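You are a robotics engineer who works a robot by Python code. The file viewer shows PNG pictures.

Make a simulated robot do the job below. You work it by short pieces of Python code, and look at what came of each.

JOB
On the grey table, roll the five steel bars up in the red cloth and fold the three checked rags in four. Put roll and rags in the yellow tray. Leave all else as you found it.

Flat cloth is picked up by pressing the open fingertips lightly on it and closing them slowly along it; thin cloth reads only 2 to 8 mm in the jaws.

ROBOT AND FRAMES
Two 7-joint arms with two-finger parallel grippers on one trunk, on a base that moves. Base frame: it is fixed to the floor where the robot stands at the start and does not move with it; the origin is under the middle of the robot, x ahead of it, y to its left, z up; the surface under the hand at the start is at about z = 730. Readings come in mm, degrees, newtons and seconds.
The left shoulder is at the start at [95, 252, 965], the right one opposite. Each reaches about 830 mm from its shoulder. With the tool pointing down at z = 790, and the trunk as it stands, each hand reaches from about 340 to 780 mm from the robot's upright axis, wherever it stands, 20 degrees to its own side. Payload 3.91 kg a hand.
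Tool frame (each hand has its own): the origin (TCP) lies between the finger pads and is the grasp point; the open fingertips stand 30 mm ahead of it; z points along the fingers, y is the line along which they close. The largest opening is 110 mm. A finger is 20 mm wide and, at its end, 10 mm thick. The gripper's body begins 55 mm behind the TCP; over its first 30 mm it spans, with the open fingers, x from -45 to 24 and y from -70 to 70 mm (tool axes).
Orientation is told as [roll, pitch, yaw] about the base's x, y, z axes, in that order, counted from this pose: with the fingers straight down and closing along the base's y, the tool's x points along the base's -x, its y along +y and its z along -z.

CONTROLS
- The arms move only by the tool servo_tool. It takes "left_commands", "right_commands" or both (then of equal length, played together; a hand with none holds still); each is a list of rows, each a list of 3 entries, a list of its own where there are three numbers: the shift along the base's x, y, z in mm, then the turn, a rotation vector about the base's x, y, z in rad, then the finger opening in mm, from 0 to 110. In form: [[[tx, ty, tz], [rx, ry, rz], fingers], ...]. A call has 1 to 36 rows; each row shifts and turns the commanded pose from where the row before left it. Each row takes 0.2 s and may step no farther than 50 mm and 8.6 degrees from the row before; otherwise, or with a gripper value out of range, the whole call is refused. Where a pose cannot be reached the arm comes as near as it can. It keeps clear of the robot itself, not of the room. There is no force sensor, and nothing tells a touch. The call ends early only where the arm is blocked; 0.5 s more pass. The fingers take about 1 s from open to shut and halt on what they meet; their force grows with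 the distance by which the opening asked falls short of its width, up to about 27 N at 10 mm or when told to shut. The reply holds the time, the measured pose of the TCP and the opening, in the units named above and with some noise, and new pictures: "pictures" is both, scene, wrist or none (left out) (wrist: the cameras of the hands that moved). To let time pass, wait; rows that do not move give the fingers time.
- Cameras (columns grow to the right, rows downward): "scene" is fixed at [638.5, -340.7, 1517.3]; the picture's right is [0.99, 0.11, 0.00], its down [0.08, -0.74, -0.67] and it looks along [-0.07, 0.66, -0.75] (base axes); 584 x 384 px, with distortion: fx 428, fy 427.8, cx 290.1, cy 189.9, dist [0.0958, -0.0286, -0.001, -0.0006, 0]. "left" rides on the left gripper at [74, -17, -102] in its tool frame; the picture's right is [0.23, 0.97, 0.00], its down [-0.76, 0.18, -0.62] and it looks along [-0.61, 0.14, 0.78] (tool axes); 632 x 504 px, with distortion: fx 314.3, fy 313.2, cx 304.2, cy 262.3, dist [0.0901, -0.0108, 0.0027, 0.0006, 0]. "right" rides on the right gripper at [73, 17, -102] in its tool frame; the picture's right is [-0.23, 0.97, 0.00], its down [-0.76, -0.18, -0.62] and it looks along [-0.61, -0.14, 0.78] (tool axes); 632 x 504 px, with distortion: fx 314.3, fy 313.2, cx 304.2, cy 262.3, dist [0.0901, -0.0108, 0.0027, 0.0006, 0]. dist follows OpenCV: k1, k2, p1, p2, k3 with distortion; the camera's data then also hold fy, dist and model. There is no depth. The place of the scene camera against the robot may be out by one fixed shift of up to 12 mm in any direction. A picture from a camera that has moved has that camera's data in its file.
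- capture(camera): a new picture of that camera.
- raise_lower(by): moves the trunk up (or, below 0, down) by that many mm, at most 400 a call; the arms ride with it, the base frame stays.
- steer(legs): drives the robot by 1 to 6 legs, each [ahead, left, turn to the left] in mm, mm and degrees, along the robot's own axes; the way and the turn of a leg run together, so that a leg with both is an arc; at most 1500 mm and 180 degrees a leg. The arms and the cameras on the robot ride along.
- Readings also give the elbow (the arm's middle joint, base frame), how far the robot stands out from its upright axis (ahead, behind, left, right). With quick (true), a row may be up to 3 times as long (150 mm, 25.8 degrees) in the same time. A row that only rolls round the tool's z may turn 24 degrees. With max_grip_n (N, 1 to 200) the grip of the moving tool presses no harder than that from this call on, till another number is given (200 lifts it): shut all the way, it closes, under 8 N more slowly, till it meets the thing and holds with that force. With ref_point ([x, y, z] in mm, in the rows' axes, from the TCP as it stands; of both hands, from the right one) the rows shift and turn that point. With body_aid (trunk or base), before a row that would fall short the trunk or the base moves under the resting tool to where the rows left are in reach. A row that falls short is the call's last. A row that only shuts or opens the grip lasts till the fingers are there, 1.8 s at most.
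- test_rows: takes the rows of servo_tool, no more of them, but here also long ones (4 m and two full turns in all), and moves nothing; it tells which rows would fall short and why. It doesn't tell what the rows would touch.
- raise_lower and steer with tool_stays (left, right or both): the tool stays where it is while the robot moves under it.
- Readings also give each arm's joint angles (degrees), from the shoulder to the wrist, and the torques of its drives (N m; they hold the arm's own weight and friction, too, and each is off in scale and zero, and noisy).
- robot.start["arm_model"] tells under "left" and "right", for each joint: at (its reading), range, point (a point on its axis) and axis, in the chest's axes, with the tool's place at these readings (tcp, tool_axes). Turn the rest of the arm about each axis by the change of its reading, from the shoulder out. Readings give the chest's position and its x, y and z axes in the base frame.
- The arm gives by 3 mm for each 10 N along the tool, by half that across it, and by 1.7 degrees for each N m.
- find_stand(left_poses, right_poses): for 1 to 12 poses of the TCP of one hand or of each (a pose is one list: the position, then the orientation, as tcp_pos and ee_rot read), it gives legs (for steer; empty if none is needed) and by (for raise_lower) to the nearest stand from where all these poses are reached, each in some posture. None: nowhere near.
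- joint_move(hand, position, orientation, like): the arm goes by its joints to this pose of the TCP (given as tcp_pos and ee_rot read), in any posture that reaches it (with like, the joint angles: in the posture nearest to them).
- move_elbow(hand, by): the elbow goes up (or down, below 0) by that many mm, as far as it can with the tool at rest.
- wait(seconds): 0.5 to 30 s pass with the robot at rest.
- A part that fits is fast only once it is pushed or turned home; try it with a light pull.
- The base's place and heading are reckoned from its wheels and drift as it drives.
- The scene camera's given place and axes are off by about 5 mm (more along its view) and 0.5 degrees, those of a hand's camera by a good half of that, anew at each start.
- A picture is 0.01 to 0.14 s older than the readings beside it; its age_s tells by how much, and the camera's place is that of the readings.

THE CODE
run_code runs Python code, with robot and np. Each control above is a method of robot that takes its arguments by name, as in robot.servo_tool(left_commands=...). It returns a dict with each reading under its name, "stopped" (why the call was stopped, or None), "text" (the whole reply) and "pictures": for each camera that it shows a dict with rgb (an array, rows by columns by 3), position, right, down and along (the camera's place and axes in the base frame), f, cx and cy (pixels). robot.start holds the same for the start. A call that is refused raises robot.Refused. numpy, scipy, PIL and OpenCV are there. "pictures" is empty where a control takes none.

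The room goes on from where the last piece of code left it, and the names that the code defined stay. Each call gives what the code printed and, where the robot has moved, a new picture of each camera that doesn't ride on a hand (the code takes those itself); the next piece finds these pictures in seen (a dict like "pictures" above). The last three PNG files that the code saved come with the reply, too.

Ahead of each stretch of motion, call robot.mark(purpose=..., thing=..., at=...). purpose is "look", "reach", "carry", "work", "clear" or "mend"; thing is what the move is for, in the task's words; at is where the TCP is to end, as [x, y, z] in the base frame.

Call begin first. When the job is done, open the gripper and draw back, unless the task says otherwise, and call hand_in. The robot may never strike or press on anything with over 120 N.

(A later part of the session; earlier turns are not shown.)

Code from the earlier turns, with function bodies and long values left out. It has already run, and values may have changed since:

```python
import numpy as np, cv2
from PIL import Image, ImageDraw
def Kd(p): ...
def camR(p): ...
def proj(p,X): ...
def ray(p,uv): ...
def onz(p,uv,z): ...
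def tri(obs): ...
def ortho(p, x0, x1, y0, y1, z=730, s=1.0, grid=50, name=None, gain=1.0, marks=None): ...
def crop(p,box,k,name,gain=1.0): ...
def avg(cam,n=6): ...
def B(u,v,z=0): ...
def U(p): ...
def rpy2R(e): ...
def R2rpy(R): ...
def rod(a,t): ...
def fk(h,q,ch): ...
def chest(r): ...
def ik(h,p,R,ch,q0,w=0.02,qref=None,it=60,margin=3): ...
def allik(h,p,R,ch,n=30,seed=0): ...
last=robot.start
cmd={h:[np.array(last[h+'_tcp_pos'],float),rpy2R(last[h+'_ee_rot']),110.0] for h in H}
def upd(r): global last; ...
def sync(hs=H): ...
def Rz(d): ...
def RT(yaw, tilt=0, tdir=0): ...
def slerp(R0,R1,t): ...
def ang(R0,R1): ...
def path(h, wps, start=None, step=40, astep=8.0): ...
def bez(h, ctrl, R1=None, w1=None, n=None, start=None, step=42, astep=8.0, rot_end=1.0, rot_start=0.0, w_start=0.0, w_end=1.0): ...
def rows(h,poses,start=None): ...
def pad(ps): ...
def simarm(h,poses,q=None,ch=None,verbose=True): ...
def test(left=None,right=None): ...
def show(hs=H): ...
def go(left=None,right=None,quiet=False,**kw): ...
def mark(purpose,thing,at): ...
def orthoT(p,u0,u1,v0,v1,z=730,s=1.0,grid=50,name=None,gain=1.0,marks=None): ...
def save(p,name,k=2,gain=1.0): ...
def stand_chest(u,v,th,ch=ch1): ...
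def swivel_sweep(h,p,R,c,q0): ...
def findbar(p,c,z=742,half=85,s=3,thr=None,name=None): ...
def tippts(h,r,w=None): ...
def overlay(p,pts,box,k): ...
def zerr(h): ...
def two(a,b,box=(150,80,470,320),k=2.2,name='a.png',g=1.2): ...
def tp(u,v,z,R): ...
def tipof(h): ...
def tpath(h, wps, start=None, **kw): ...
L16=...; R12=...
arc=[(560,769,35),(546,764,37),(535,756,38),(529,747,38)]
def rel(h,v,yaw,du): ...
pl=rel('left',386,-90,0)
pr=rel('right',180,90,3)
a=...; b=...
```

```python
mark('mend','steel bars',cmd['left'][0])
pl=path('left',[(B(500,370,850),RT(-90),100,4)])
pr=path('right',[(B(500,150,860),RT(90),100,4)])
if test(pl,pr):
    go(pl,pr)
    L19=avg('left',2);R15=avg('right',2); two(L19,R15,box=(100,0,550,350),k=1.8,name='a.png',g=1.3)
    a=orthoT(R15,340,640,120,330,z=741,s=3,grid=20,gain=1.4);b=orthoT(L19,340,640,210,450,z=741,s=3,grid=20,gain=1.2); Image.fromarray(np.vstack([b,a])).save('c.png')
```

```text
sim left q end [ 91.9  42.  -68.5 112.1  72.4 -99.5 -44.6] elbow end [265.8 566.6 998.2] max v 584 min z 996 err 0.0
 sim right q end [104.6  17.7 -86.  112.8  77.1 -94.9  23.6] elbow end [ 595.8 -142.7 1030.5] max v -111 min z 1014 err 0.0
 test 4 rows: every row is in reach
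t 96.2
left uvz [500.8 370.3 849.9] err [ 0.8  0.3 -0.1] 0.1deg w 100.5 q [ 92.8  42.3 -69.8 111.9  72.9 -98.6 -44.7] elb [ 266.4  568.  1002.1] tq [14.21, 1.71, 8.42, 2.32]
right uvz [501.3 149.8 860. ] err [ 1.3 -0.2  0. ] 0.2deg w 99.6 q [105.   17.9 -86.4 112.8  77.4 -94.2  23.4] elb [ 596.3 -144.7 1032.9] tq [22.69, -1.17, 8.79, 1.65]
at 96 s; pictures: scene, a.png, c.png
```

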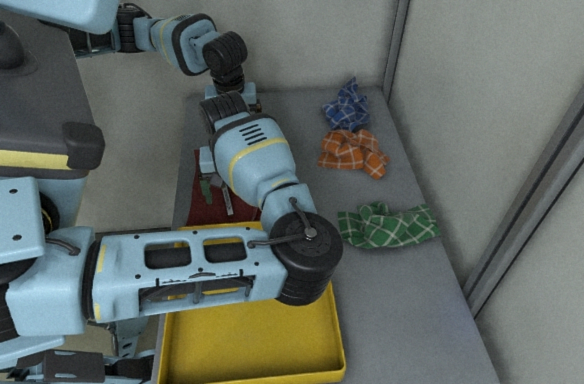

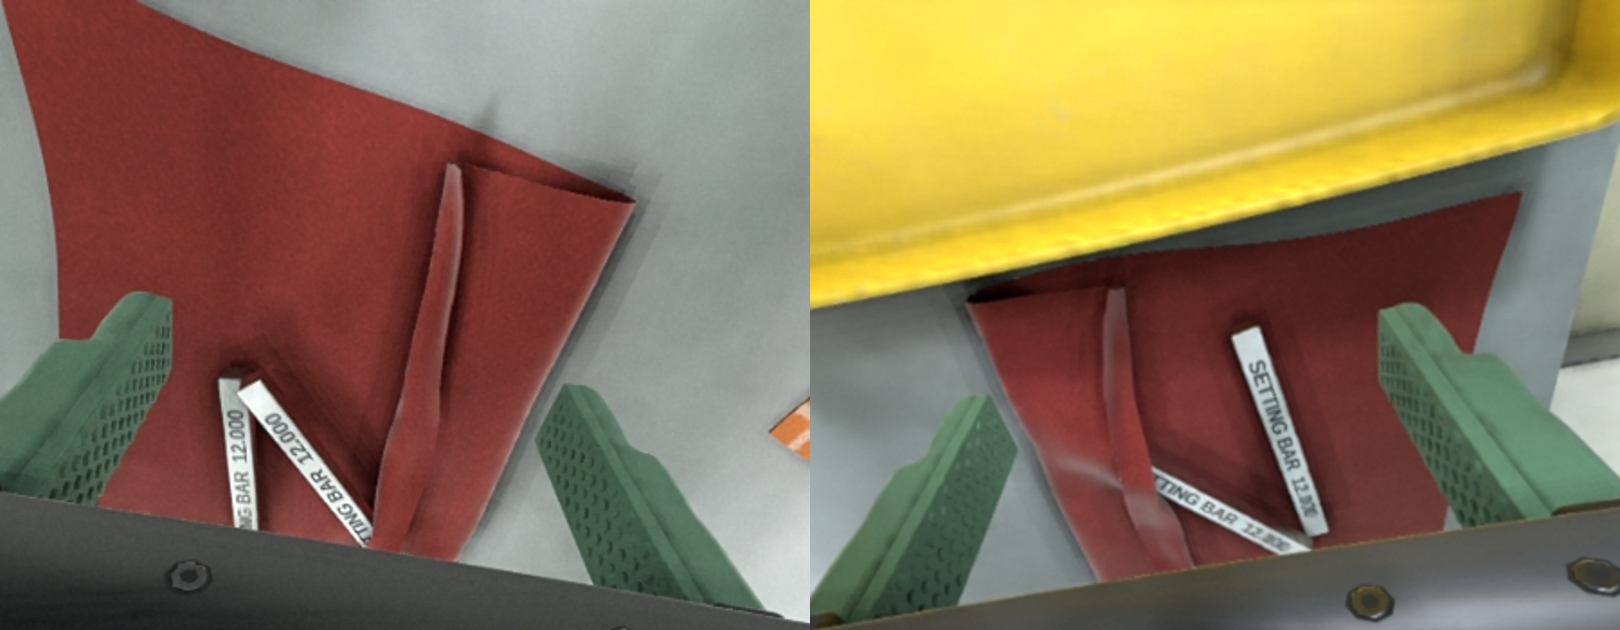

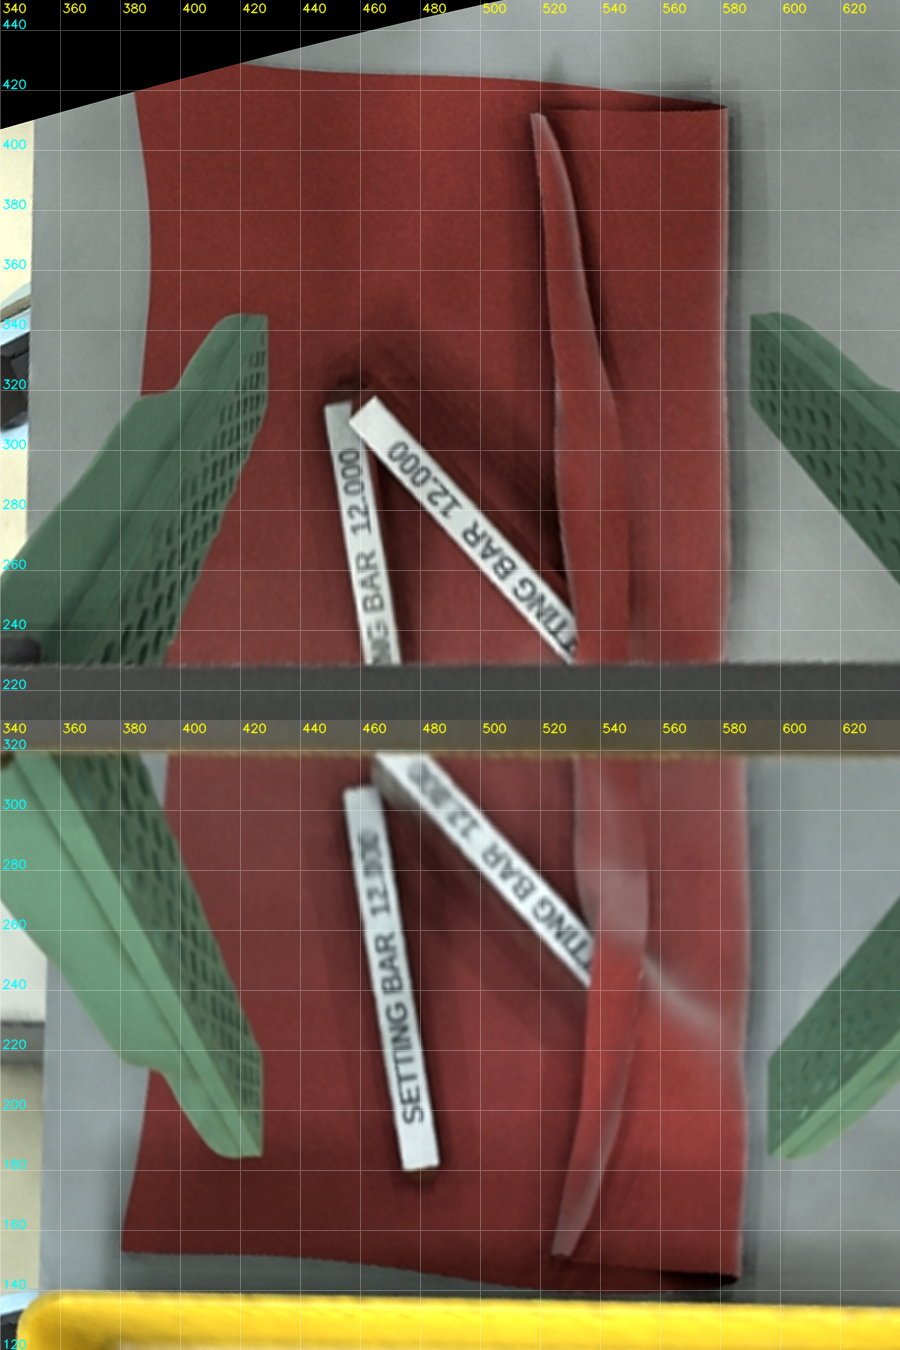

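```python
ims=[]
for k in range(3):
    r=robot.wait(seconds=1.0); upd(r)
    a=robot.capture(camera='left')['pictures']['left'];b=robot.capture(camera='right')['pictures']['right']
    print(r['time'])
    ims.append(np.vstack([orthoT(a,400,620,220,400,z=741,s=2.3,grid=20,gain=1.2),orthoT(b,400,620,140,320,z=741,s=2.3,grid=20,gain=1.4)]))
Image.fromarray(np.hstack(ims)).save('a.png')
```

```text
99.4
100.5
101.6
at 102 s; pictures: scene, a.png
```

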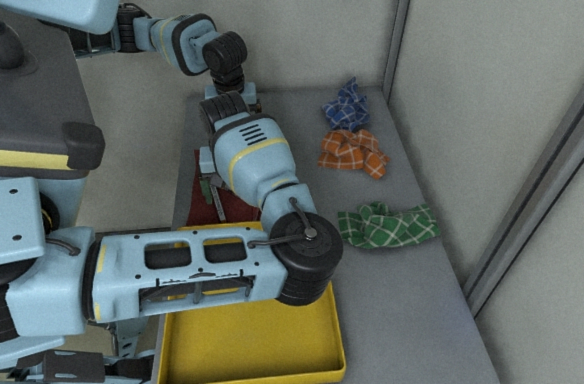

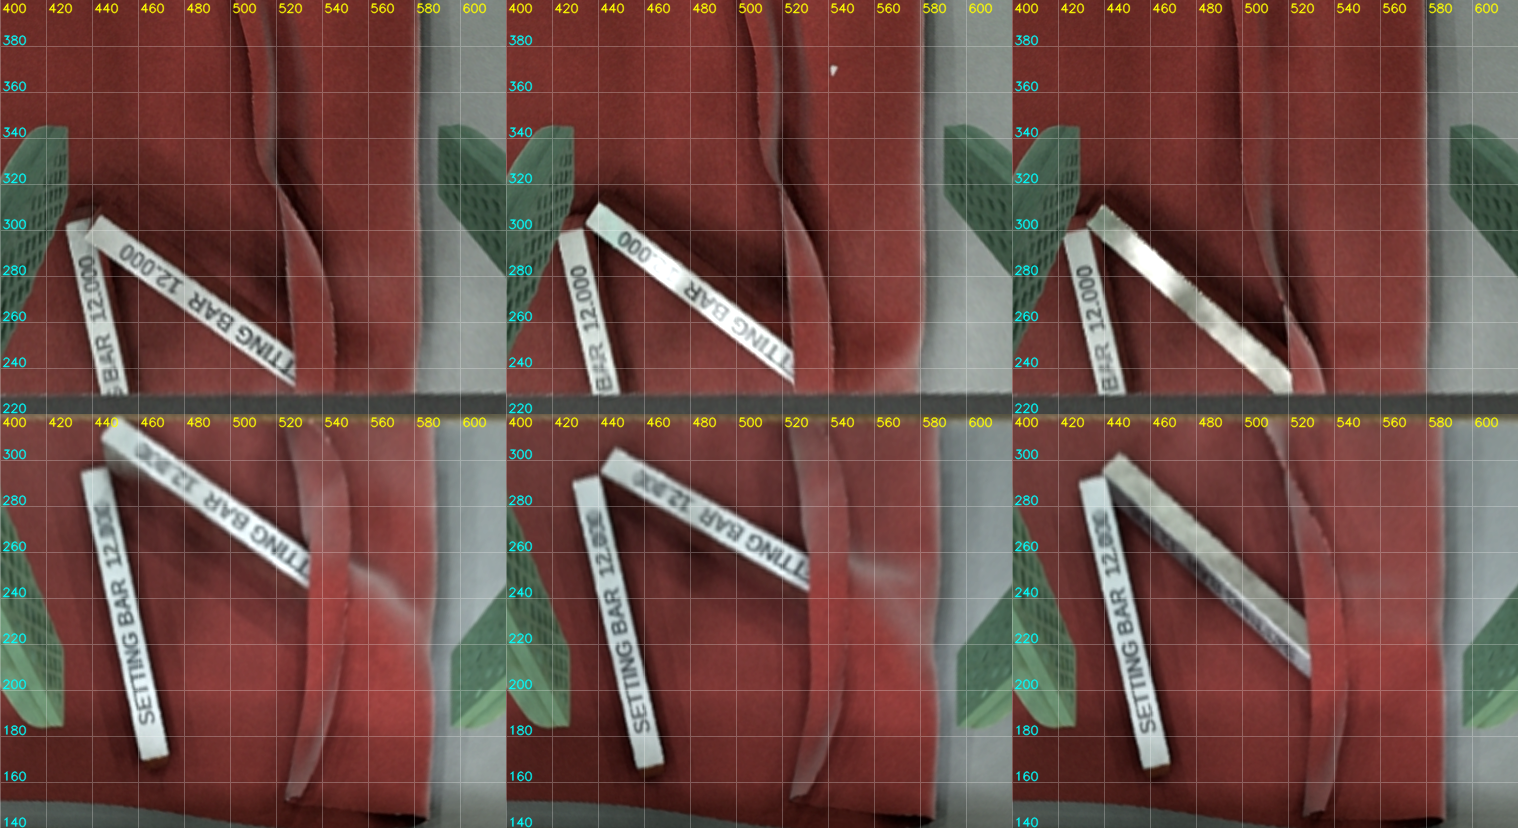

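```python
def watch(n=3,dt=0.7,box=(400,620),name='a.png'):
    ims=[]
    for k in range(n):
        if k: r=robot.wait(seconds=dt); upd(r); print(r['time'])
        a=robot.capture(camera='left')['pictures']['left'];b=robot.capture(camera='right')['pictures']['right']
        ims.append(np.vstack([orthoT(a,box[0],box[1],220,430,z=741,s=2.3,grid=20,gain=1.2),orthoT(b,box[0],box[1],130,320,z=741,s=2.3,grid=20,gain=1.4)]))
    Image.fromarray(np.hstack(ims)).save(name); return a,b
La,Ra=watch()
two(La,Ra,box=(100,0,550,350),k=1.8,name='b.png',g=1.3)
```

```text
102.3
103.0
at 103 s; pictures: scene, a.png, b.png
```

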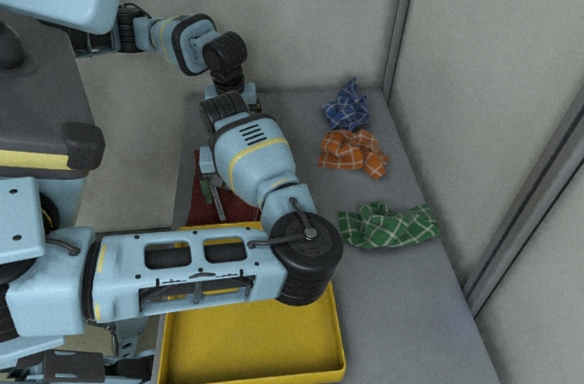

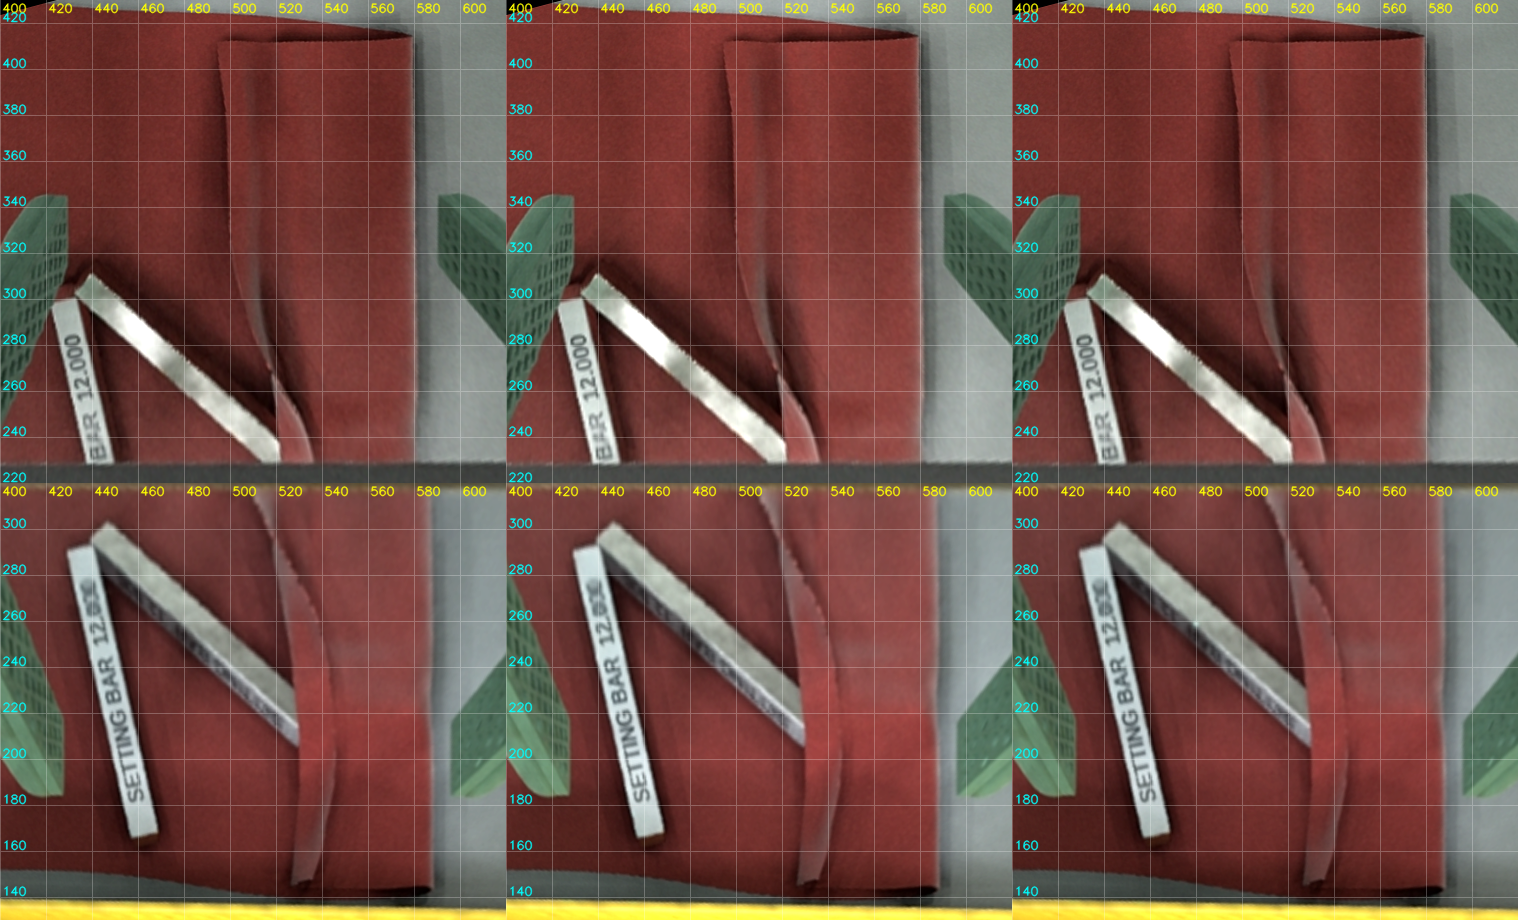

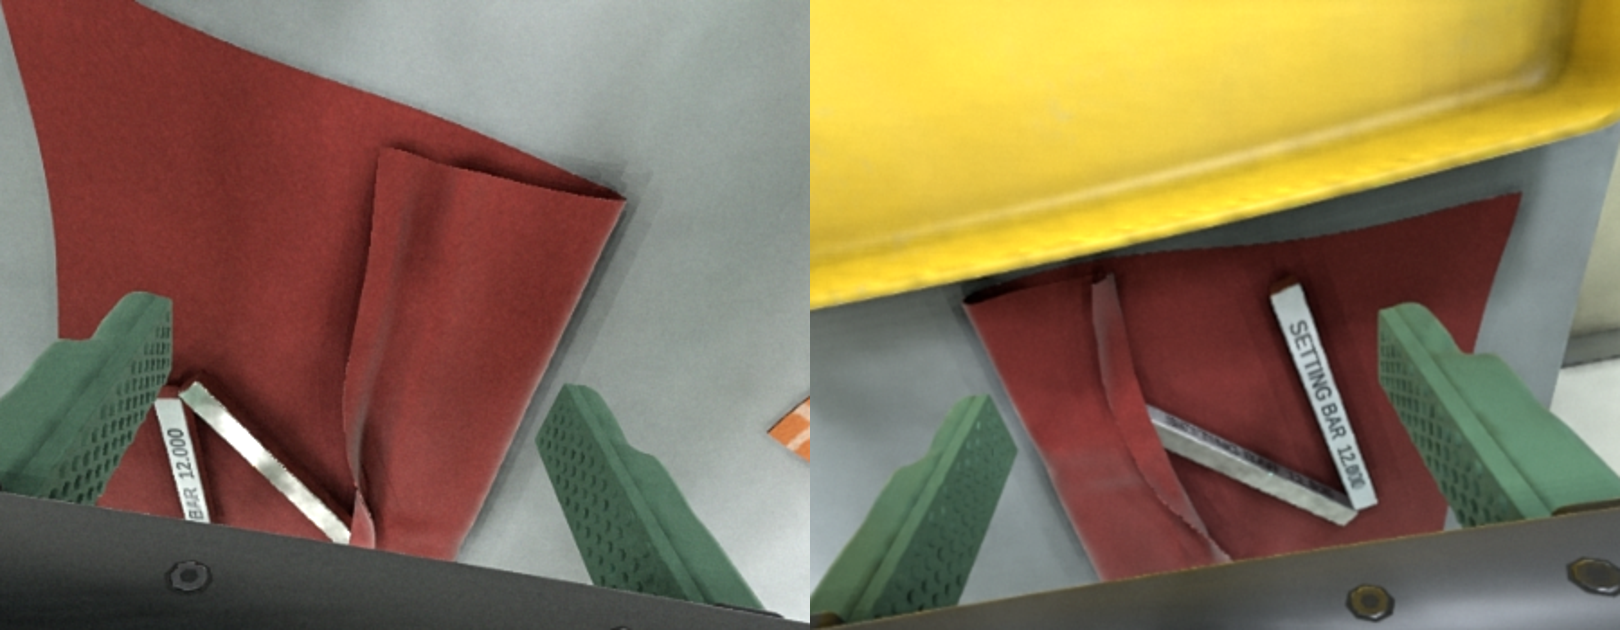

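```python
findbar(Ra,(480,240),741,half=100)
orthoT(Ra,400,600,150,320,z=741,s=5,grid=20,gain=1.4,name='b.png',marks=[(491.5,255)])
pl=path('left',[(B(480,420,850),RT(-90),100,4)])
pr=bez('right',[B(492,240,850),B(491.5,255,800)],RT(139),24,n=7)
if test(pl,pr):
    mark('mend','steel bar',B(491.5,255,762.5)); go(pl,pr)
    R16=avg('right',2); save(R16,'a.png',1.5,1.3); orthoT(R16,400,600,170,340,z=741,s=5,grid=20,gain=1.4,name='c.png',marks=[(491.5,255)])
```

```text
bar [448.5 229.7] ang -77.2 len 126.7 wid 11.6
  bar [475.  269.8] ang -42.8 len 40.2 wid 10.5
 sim left q end [ 91.6  50.7 -68.3 113.6  74.3 -96.6 -50.6] elbow end [ 225.1  591.8 1013. ] max v 592 min z 1005 err 0.0
 sim right q end [103.8  -0.3 -94.1  88.3  74.8 -85.7 -29.8] elbow end [ 564.9  -43.2 1020.8] max v -43 min z 1021 err 0.0
 test 7 rows: every row is in reach
t 104.7
left uvz [480.8 420.4 849.4] err [ 0.8  0.4 -0.6] 0.2deg w 100.5 q [ 91.2  50.5 -67.9 113.5  74.1 -96.7 -50.9] elb [ 225.2  591.4 1011. ] tq [13.7, 2.15, 8.36, 1.73]
right uvz [491.8 255.  800.1] err [0.3 0.  0.1] 0.5deg w 24.0 q [103.1  -0.4 -93.2  88.   74.4 -86.7 -30.5] elb [ 563.2  -43.2 1017. ] tq [22.6, -1.41, 8.34, 2.4]
at 105 s; pictures: scene, b.png, a.png, c.png
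```

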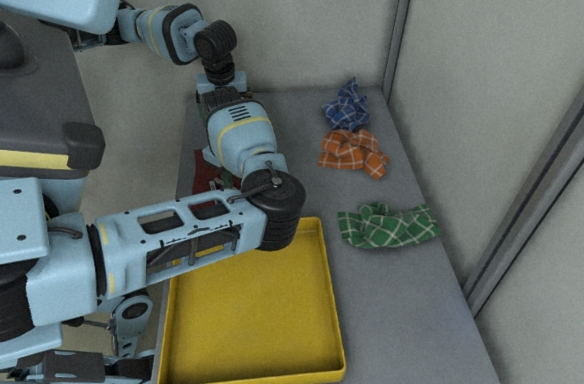

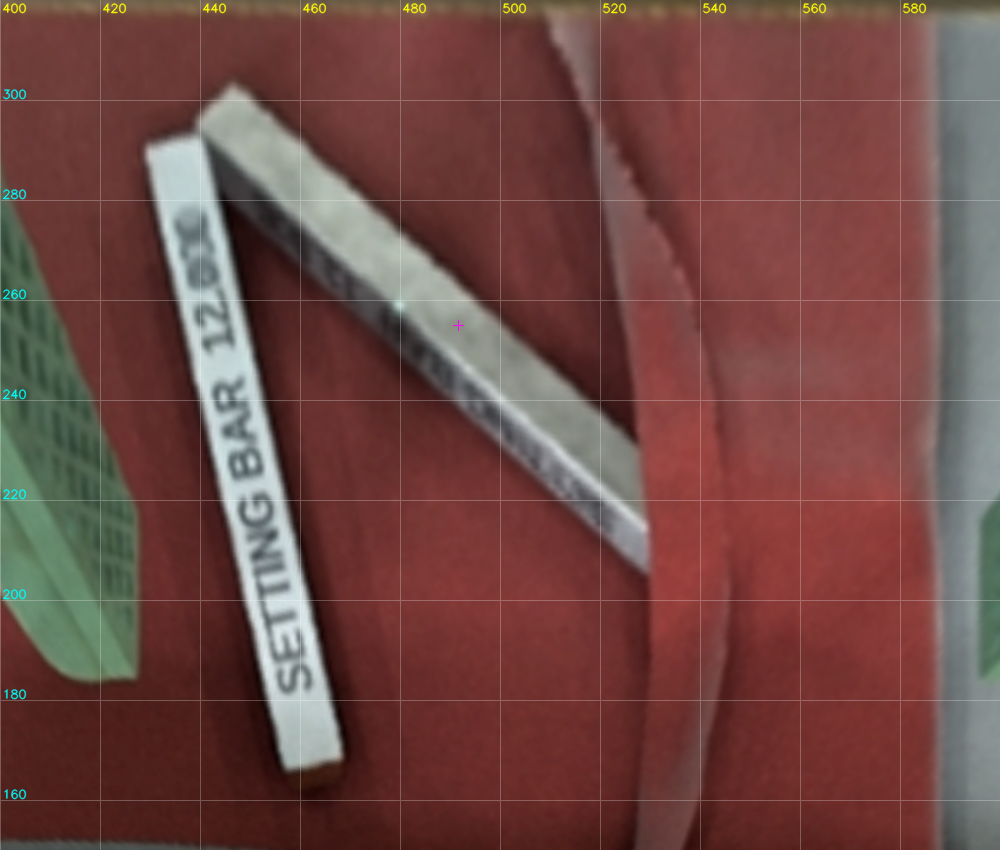

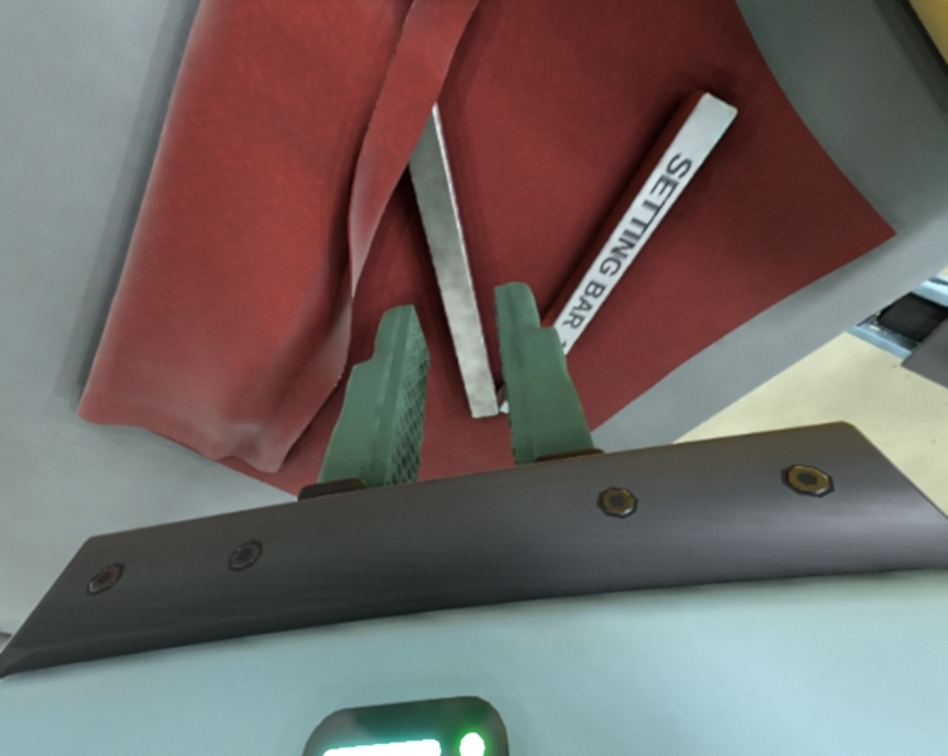

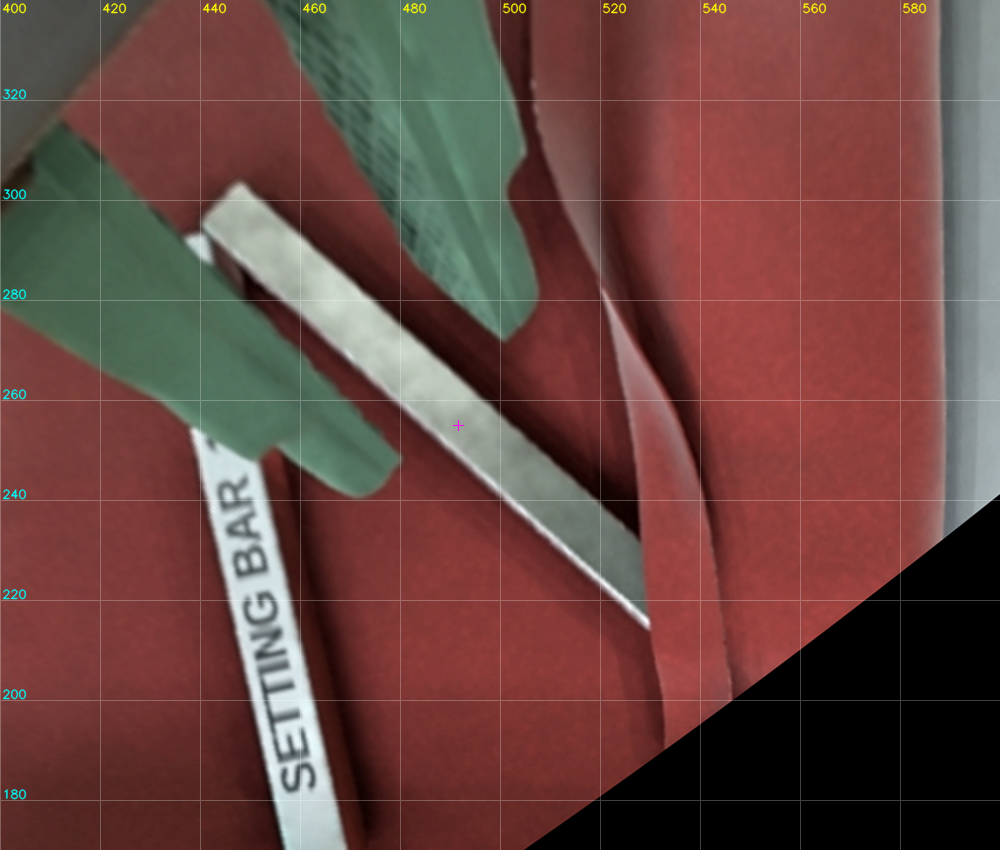

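```python
pr=path('right',[(B(492.1,256.3,782),RT(138.4),24,1),(B(492.1,256.3,763),None,24,2),(None,None,None,1),(None,None,0,1)])
go(None,pr)
assert 9<last['right_width']<14
pr=path('right',[(B(491,256.3,768),RT(136),None,1),(B(484,262,768),RT(100),None,5),(B(485,293,768),RT(90),None,2),(B(485,293,763.7),None,None,2),(None,None,19,1)])
mark('mend','steel bar',pr[-1][0]); go(None,pr)
R17=avg('right',2);L20=avg('left',2)
a=orthoT(R17,400,620,170,350,z=741,s=3,grid=20,gain=1.4);b=orthoT(L20,400,620,250,430,z=741,s=3,grid=20,gain=1.2); Image.fromarray(np.hstack([a,b])).save('c.png')
```

```text
t 106.1
right uvz [493.1 255.9 763.1] err [ 1.  -0.4  0.1] 0.4deg w 11.4 q [100.8  -1.1 -96.4  84.7  72.4 -82.9 -30.8] elb [ 557.5  -41.1 1001.8] tq [22.62, -2.21, 8.42, 1.91]
t 108.6
right uvz [485.4 292.1 763.4] err [ 0.4 -0.9 -0.3] 0.2deg w 19.5 q [ 96.6  -7.3 -91.4  76.5  67.9 -86.3  14.4] elb [533.  -11.7 984. ] tq [22.38, -3.37, 7.9, 2.65]
at 109 s; pictures: scene, c.png
```

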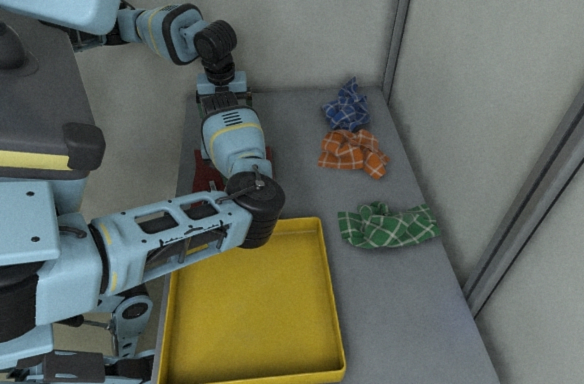

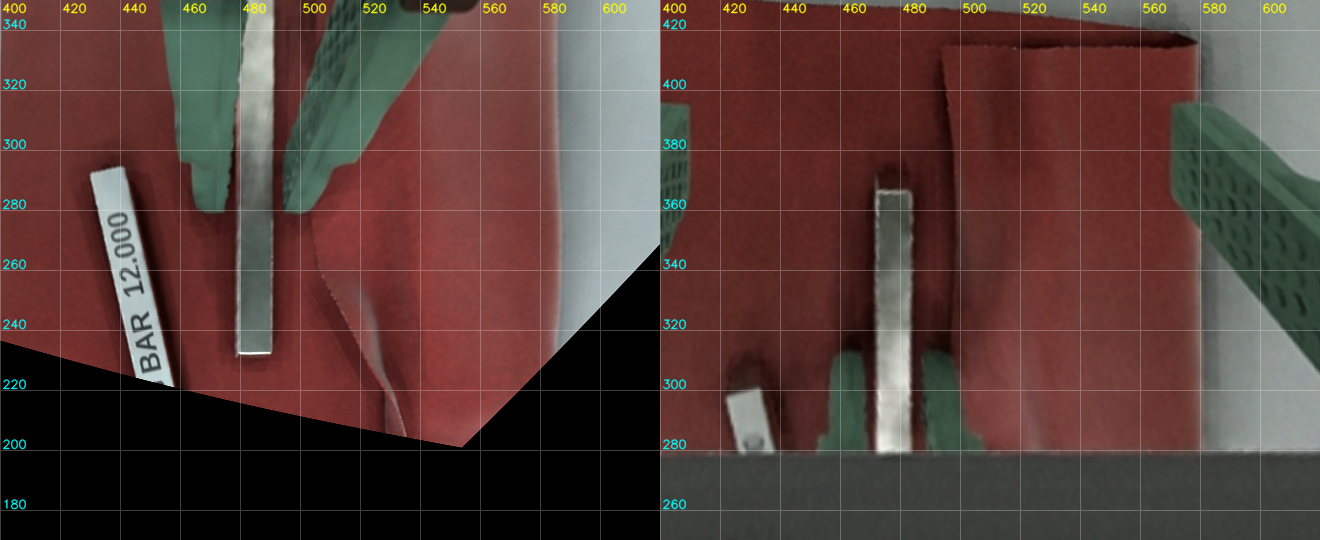

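```python
pr=path('right',[(B(485,293,786),None,19,2),(B(448.5,229.7,786),RT(102.8),26,3),(None,None,None,1),(B(448.5,229.7,763),None,None,2),(None,None,None,1),(None,None,0,1)])
if test(None,pr):
    mark('mend','steel bar',pr[-1][0]); go(None,pr)
    assert 9<last['right_width']<14
    pr=path('right',[(B(448.5,232,768),None,None,1),(B(455,296,767),RT(90),None,3),(B(462,296,765.5),None,None,1),(B(487,296,765.5),None,None,5)])
    go(None,pr)
    R18=avg('right',2);L21=avg('left',2)
    a=orthoT(R18,400,620,170,350,z=741,s=3,grid=20,gain=1.4);b=orthoT(L21,400,620,250,430,z=741,s=3,grid=20,gain=1.2); Image.fromarray(np.hstack([a,b])).save('c.png')
    two(L21,R18,box=(100,0,550,350),k=1.8,name='b.png',g=1.3)
```

```text
sim right q end [ 96.2   1.7 -94.6  96.3  66.7 -87.6  12.7] elbow end [555.5 -58.7 977.6] max v -11 min z 978 err 0.0
 test 10 rows: every row is in reach
t 111.1
right uvz [449.5 228.9 762.9] err [ 1.  -0.8 -0.1] 0.2deg w 11.4 q [ 96.3   1.7 -94.6  96.2  67.  -87.7  12.7] elb [556.  -59.2 978.1] tq [21.15, -2.89, 8.2, 2.75]
t 113.4
right uvz [487.5 295.6 765.4] err [ 0.5 -0.4 -0.1] 0.3deg w 11.4 q [ 96.9  -8.  -91.   75.   68.5 -86.5  13.4] elb [531.8  -7.5 986. ] tq [24.28, -3.36, 8.78, 2.7]
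at 113 s; pictures: scene, c.png, b.png
```

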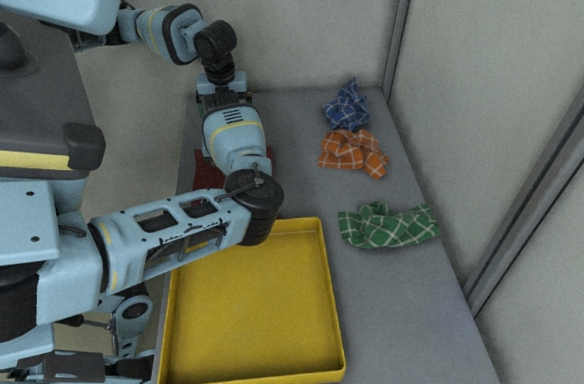

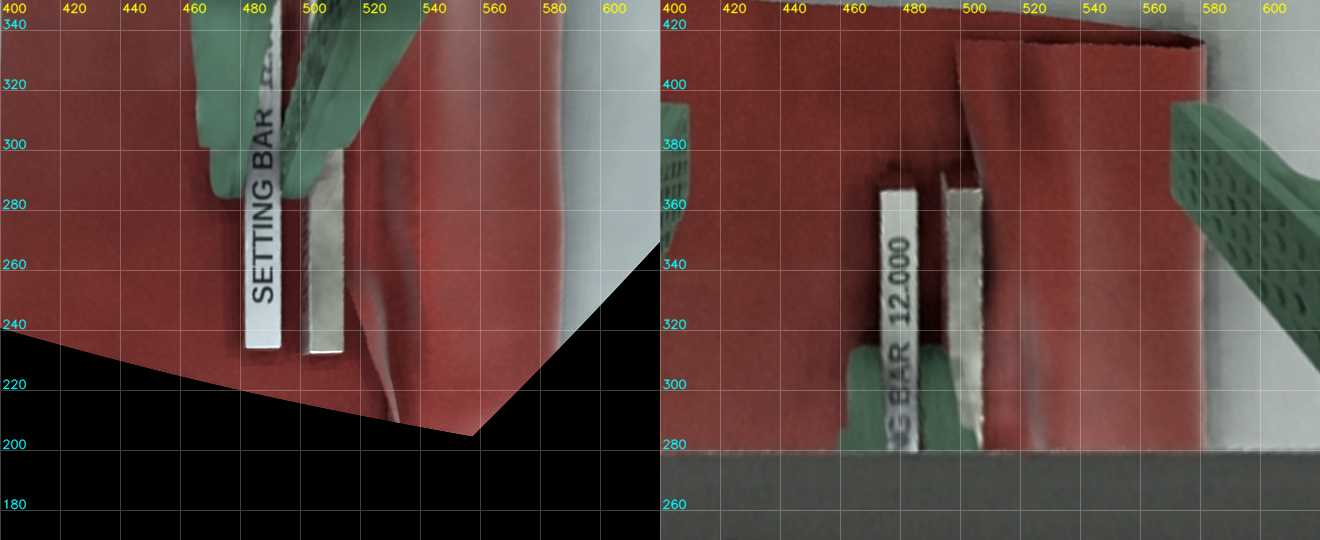

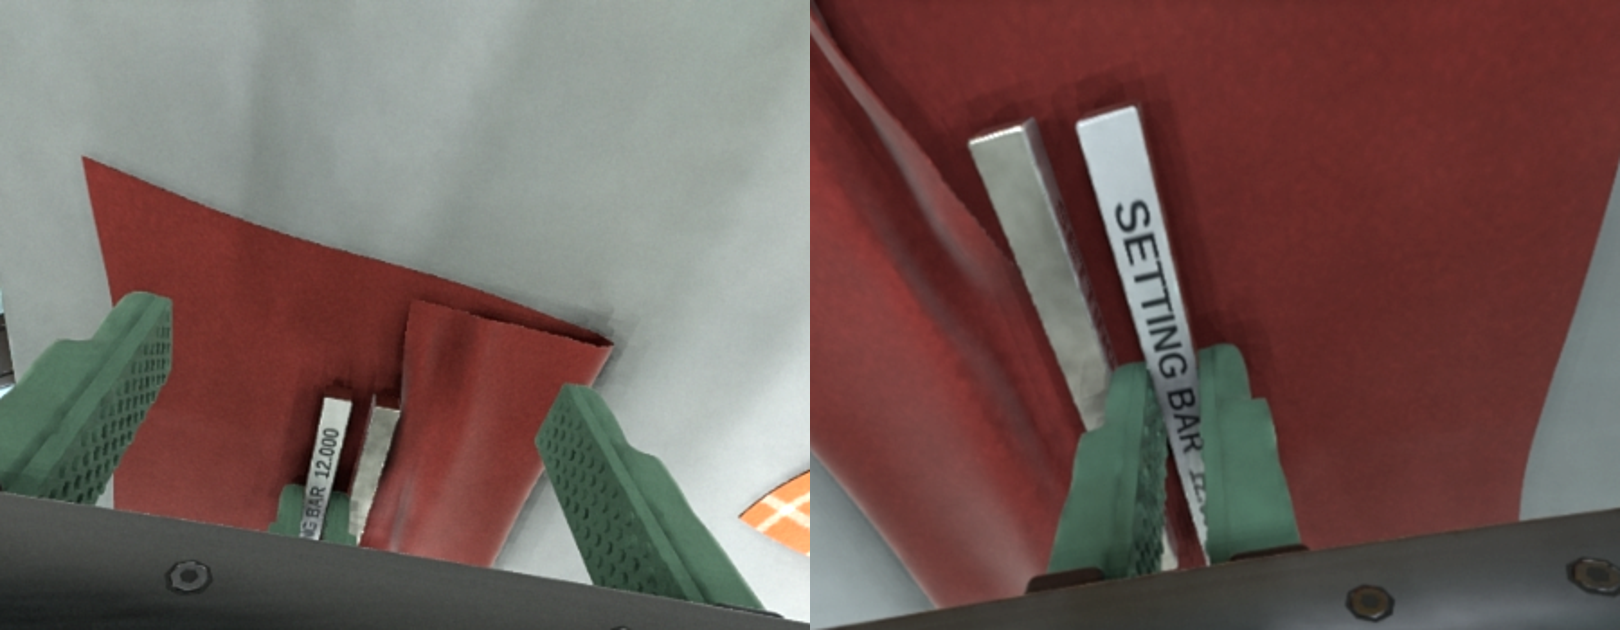

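```python
pr=path('right',[(B(487,296,763.7),None,None,1),(None,None,19,1),(B(487,296,788),None,19,2),(B(532,296,788),None,110,4),(B(532,296,787),None,110,2),(B(532,296,763),None,110,3),(None,None,None,1)])
mark('mend','row of steel bars',pr[-1][0]); go(None,pr)
R19=avg('right',1)
if abs(zerr('right'))<1.5:
    pr=path('right',[(B(532+18,296,763),None,76,6)])
    go(None,pr)
R20=avg('right',2);L22=avg('left',2)
a=orthoT(R20,420,640,170,350,z=741,s=3,grid=20,gain=1.4);b=orthoT(L22,420,640,250,430,z=741,s=3,grid=20,gain=1.2); Image.fromarray(np.hstack([a,b])).save('c.png')
two(L22,R20,box=(100,0,550,350),k=1.8,name='b.png',g=1.3)
```

```text
t 116.7
right uvz [532.6 295.6 763. ] err [ 0.6 -0.4  0. ] 0.3deg w 109.8 q [ 97.8  -7.4 -90.   68.   69.7 -84.8   5.8] elb [536.2 -10.4 992. ] tq [24.1, -3.03, 7.34, 2.98]
t 118.2
right uvz [550.8 295.5 762.6] err [ 0.8 -0.5 -0.4] 0.2deg w 76.2 q [ 98.1  -7.5 -89.4  64.6  70.  -84.3   2.5] elb [536.4  -9.5 994. ] tq [25.26, -3.25, 7.59, 2.01]
at 118 s; pictures: scene, c.png, b.png
```

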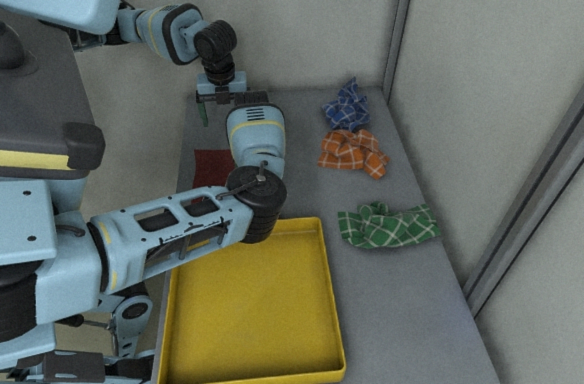

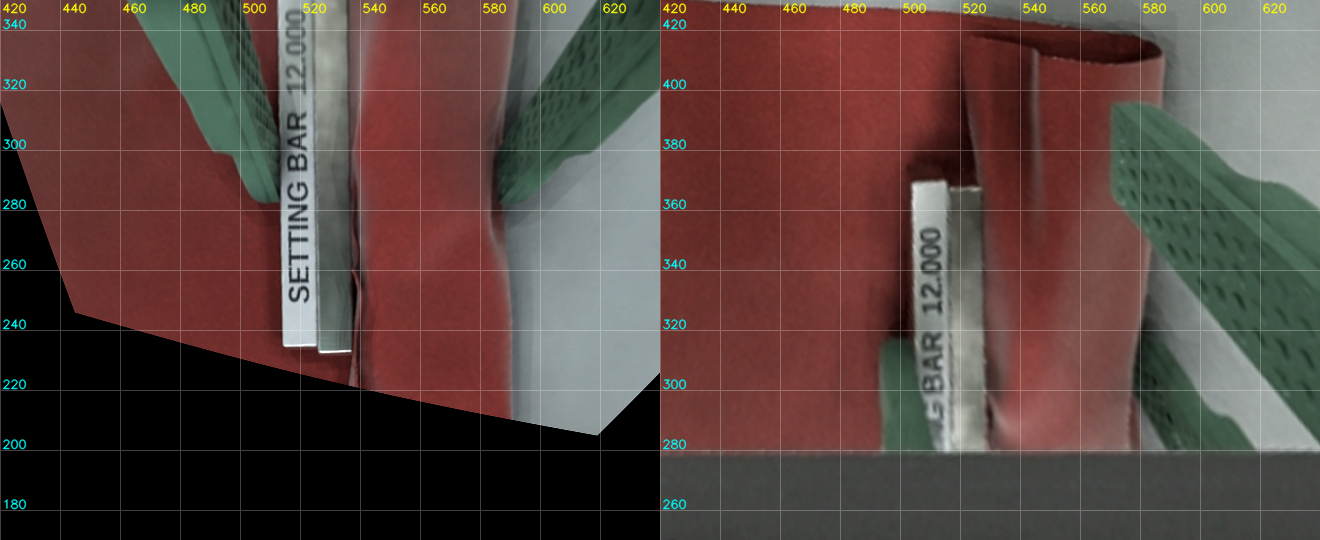

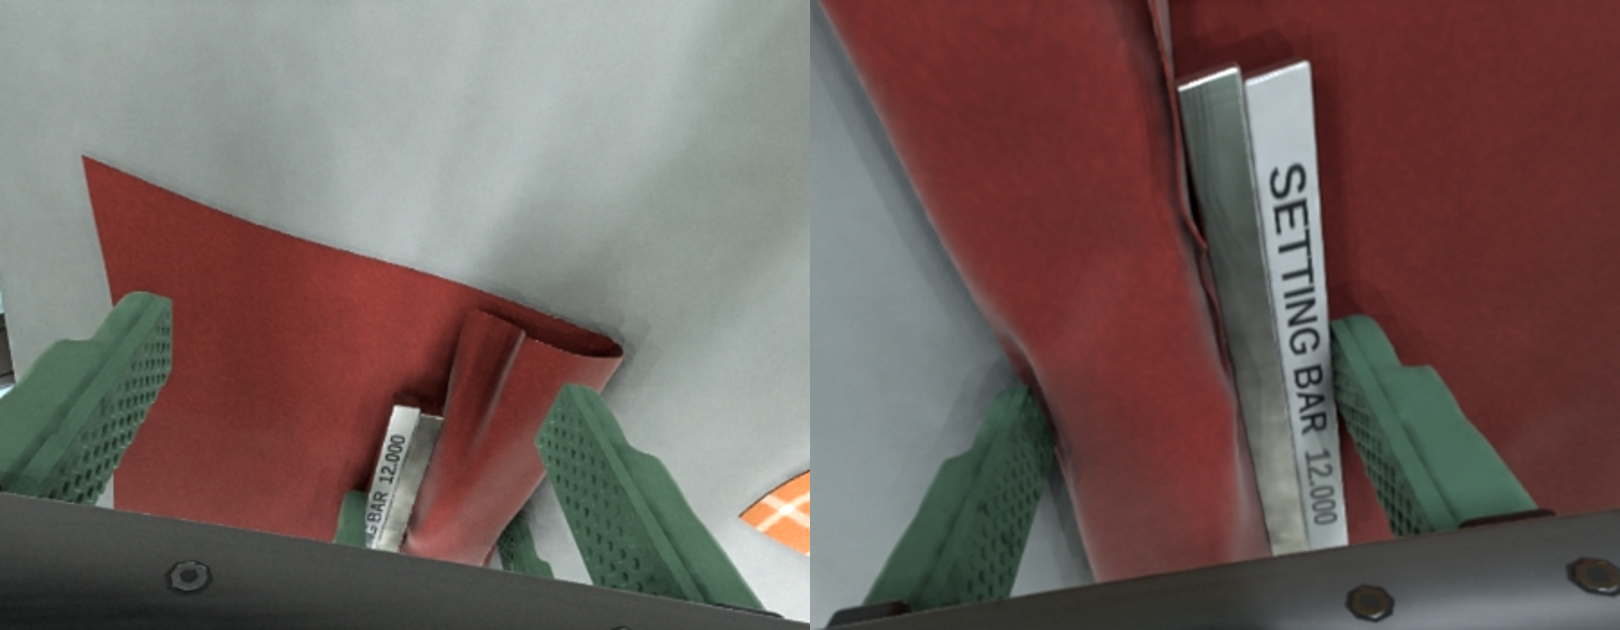

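```python
pr=path('right',[(None,None,84,1),(B(550,296,790),None,84,2)]); pr+=bez('right',[B(545,240,805),B(535,185,800)],RT(90),40,start=pr[-1],n=4)
pl=path('left',[(None,None,None,2),(B(533,392,800),RT(-90),44,5)])
if test(pl,pr):
    mark('mend','flap of the red cloth',B(535,185,765)); go(pl,pr)
    R21=avg('right',2);L23=avg('left',2)
    a=orthoT(R21,440,640,120,300,z=738,s=3.5,grid=20,gain=1.5);b=orthoT(L23,440,640,270,450,z=738,s=3.5,grid=20,gain=1.3); Image.fromarray(np.hstack([a,b])).save('c.png')
    two(L23,R21,box=(180,50,440,310),k=3,name='b.png',g=1.4)
```

```text
sim left q end [ 90.   39.8 -71.6 100.8  68.2 -93.  -52.6] elbow end [272.  556.7 985.1] max v 591 min z 985 err 0.0
 sim right q end [ 99.5  13.1 -88.2  98.2  70.8 -90.   14.2] elbow end [ 583.1 -119.7  999.9] max v -10 min z 994 err 0.0
 test 7 rows: every row is in reach
t 120.4
left uvz [533.7 392.4 799.4] err [ 0.7  0.4 -0.6] 0.3deg w 43.8 q [ 89.9  39.6 -71.2 100.5  68.3 -93.2 -52.9] elb [272.3 556.6 983.1] tq [14.79, 1.85, 8.17, 2.54]
right uvz [535.9 184.2 799.9] err [ 0.9 -0.8 -0.1] 0.2deg w 39.9 q [ 99.5  13.4 -88.1  98.4  70.8 -90.1  14.3] elb [ 583.7 -120.9  999. ] tq [24.12, -1.49, 8.17, 2.12]
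at 120 s; pictures: scene, c.png, b.png
```

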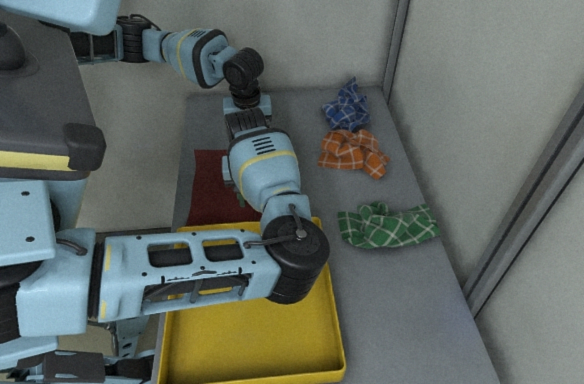

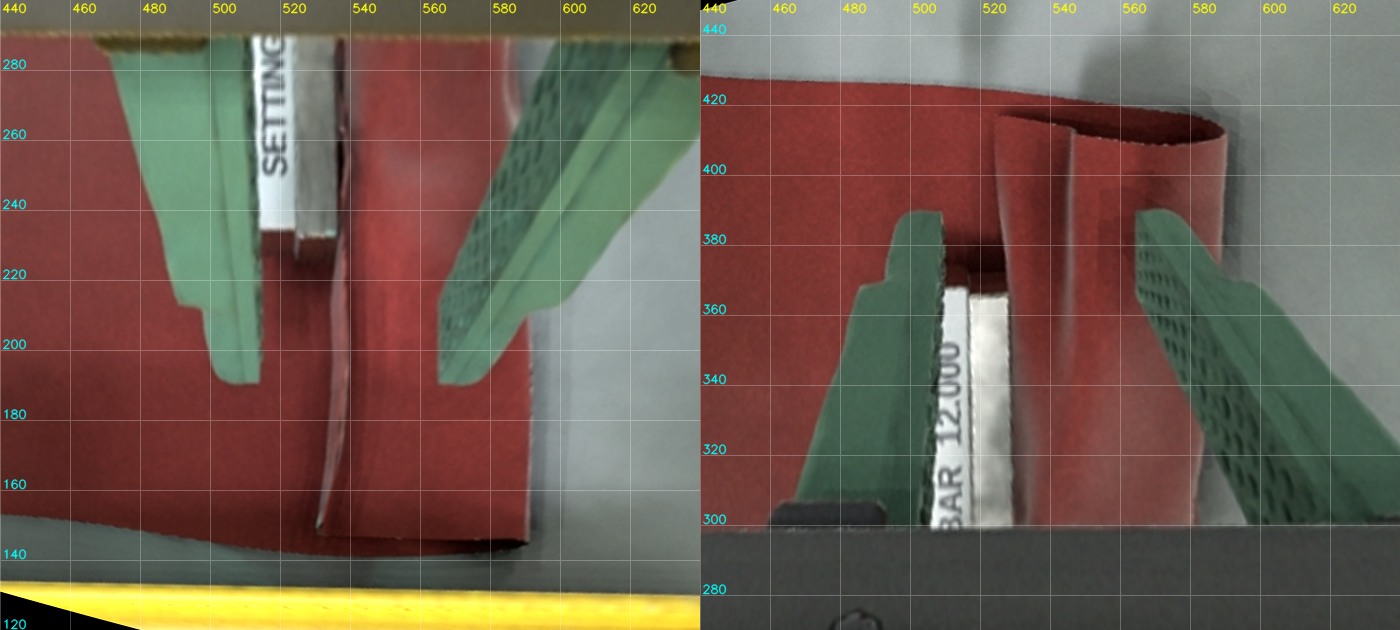

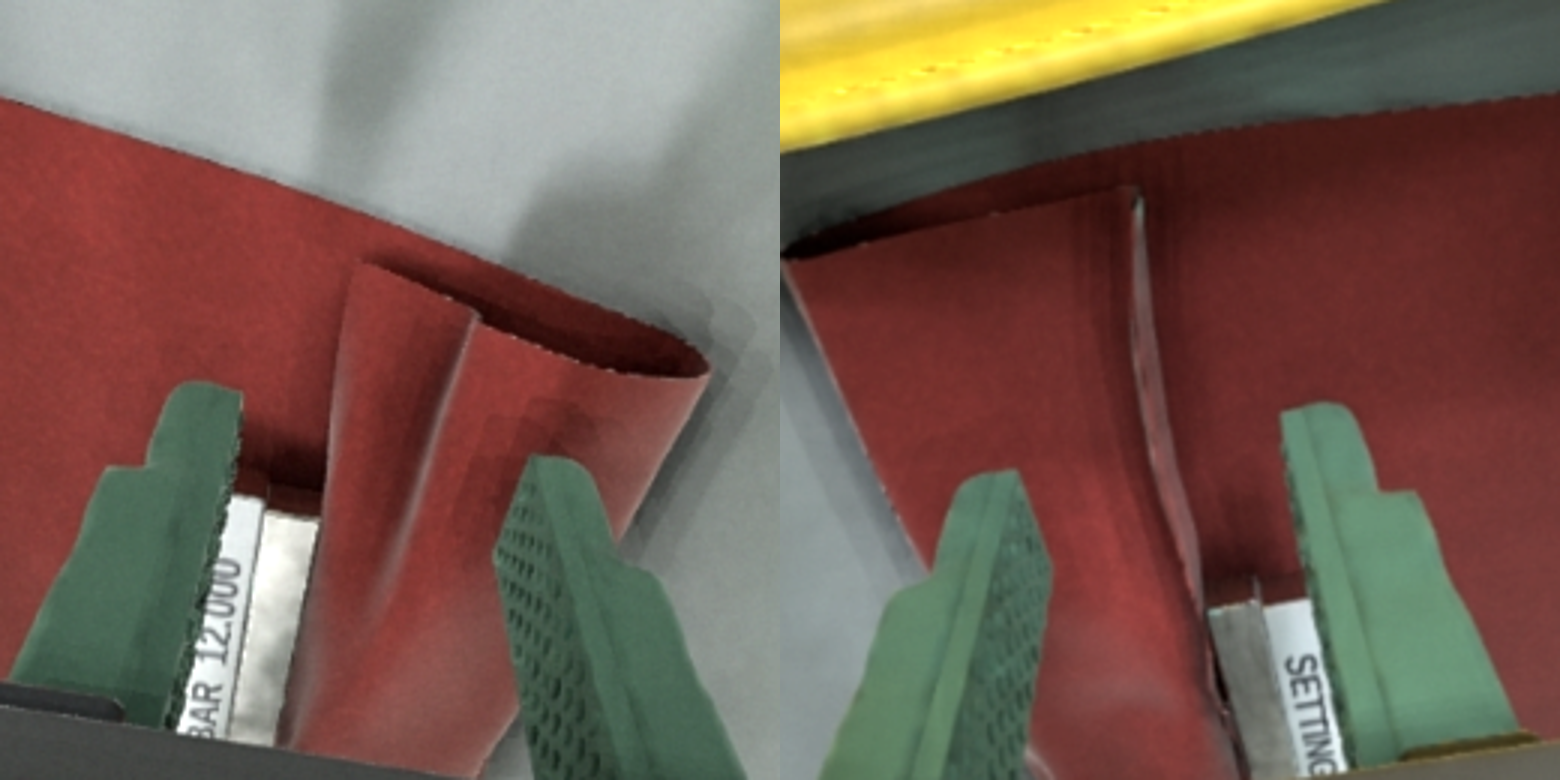

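```python
pl=path('left',[(B(533,396,780),None,30,2),(None,None,None,1),(B(533,396,761.7),None,30,2),(None,None,None,1),(B(533,396,761.6),None,0,4),(None,None,0,1)])
pr=path('right',[(B(535,188,780),None,26,2),(None,None,None,1),(B(535,188,764),None,26,2),(None,None,None,1),(B(535,188,763.9),None,0,4),(None,None,0,1)])
go(pl,pr)
R22=avg('right',1);L24=avg('left',1)
two(L24,R22,box=(180,50,440,310),k=3,name='b.png',g=1.4)
```

```text
t 124.1
left uvz [534.  396.3 762.3] err [1.  0.3 0.7] 0.2deg w 2.4 q [ 86.6  39.2 -72.5  97.5  65.3 -89.  -54.8] elb [267.  551.3 969. ] tq [13.87, 2.28, 7.34, 2.53]
right uvz [535.4 187.5 764.1] err [ 0.4 -0.5  0.2] 0.1deg w 1.8 q [ 97.1  12.2 -91.   94.8  68.2 -86.3  13. ] elb [ 577.3 -116.3  985.1] tq [23.36, -1.31, 8.39, 2.47]
at 124 s; pictures: scene, b.png
```

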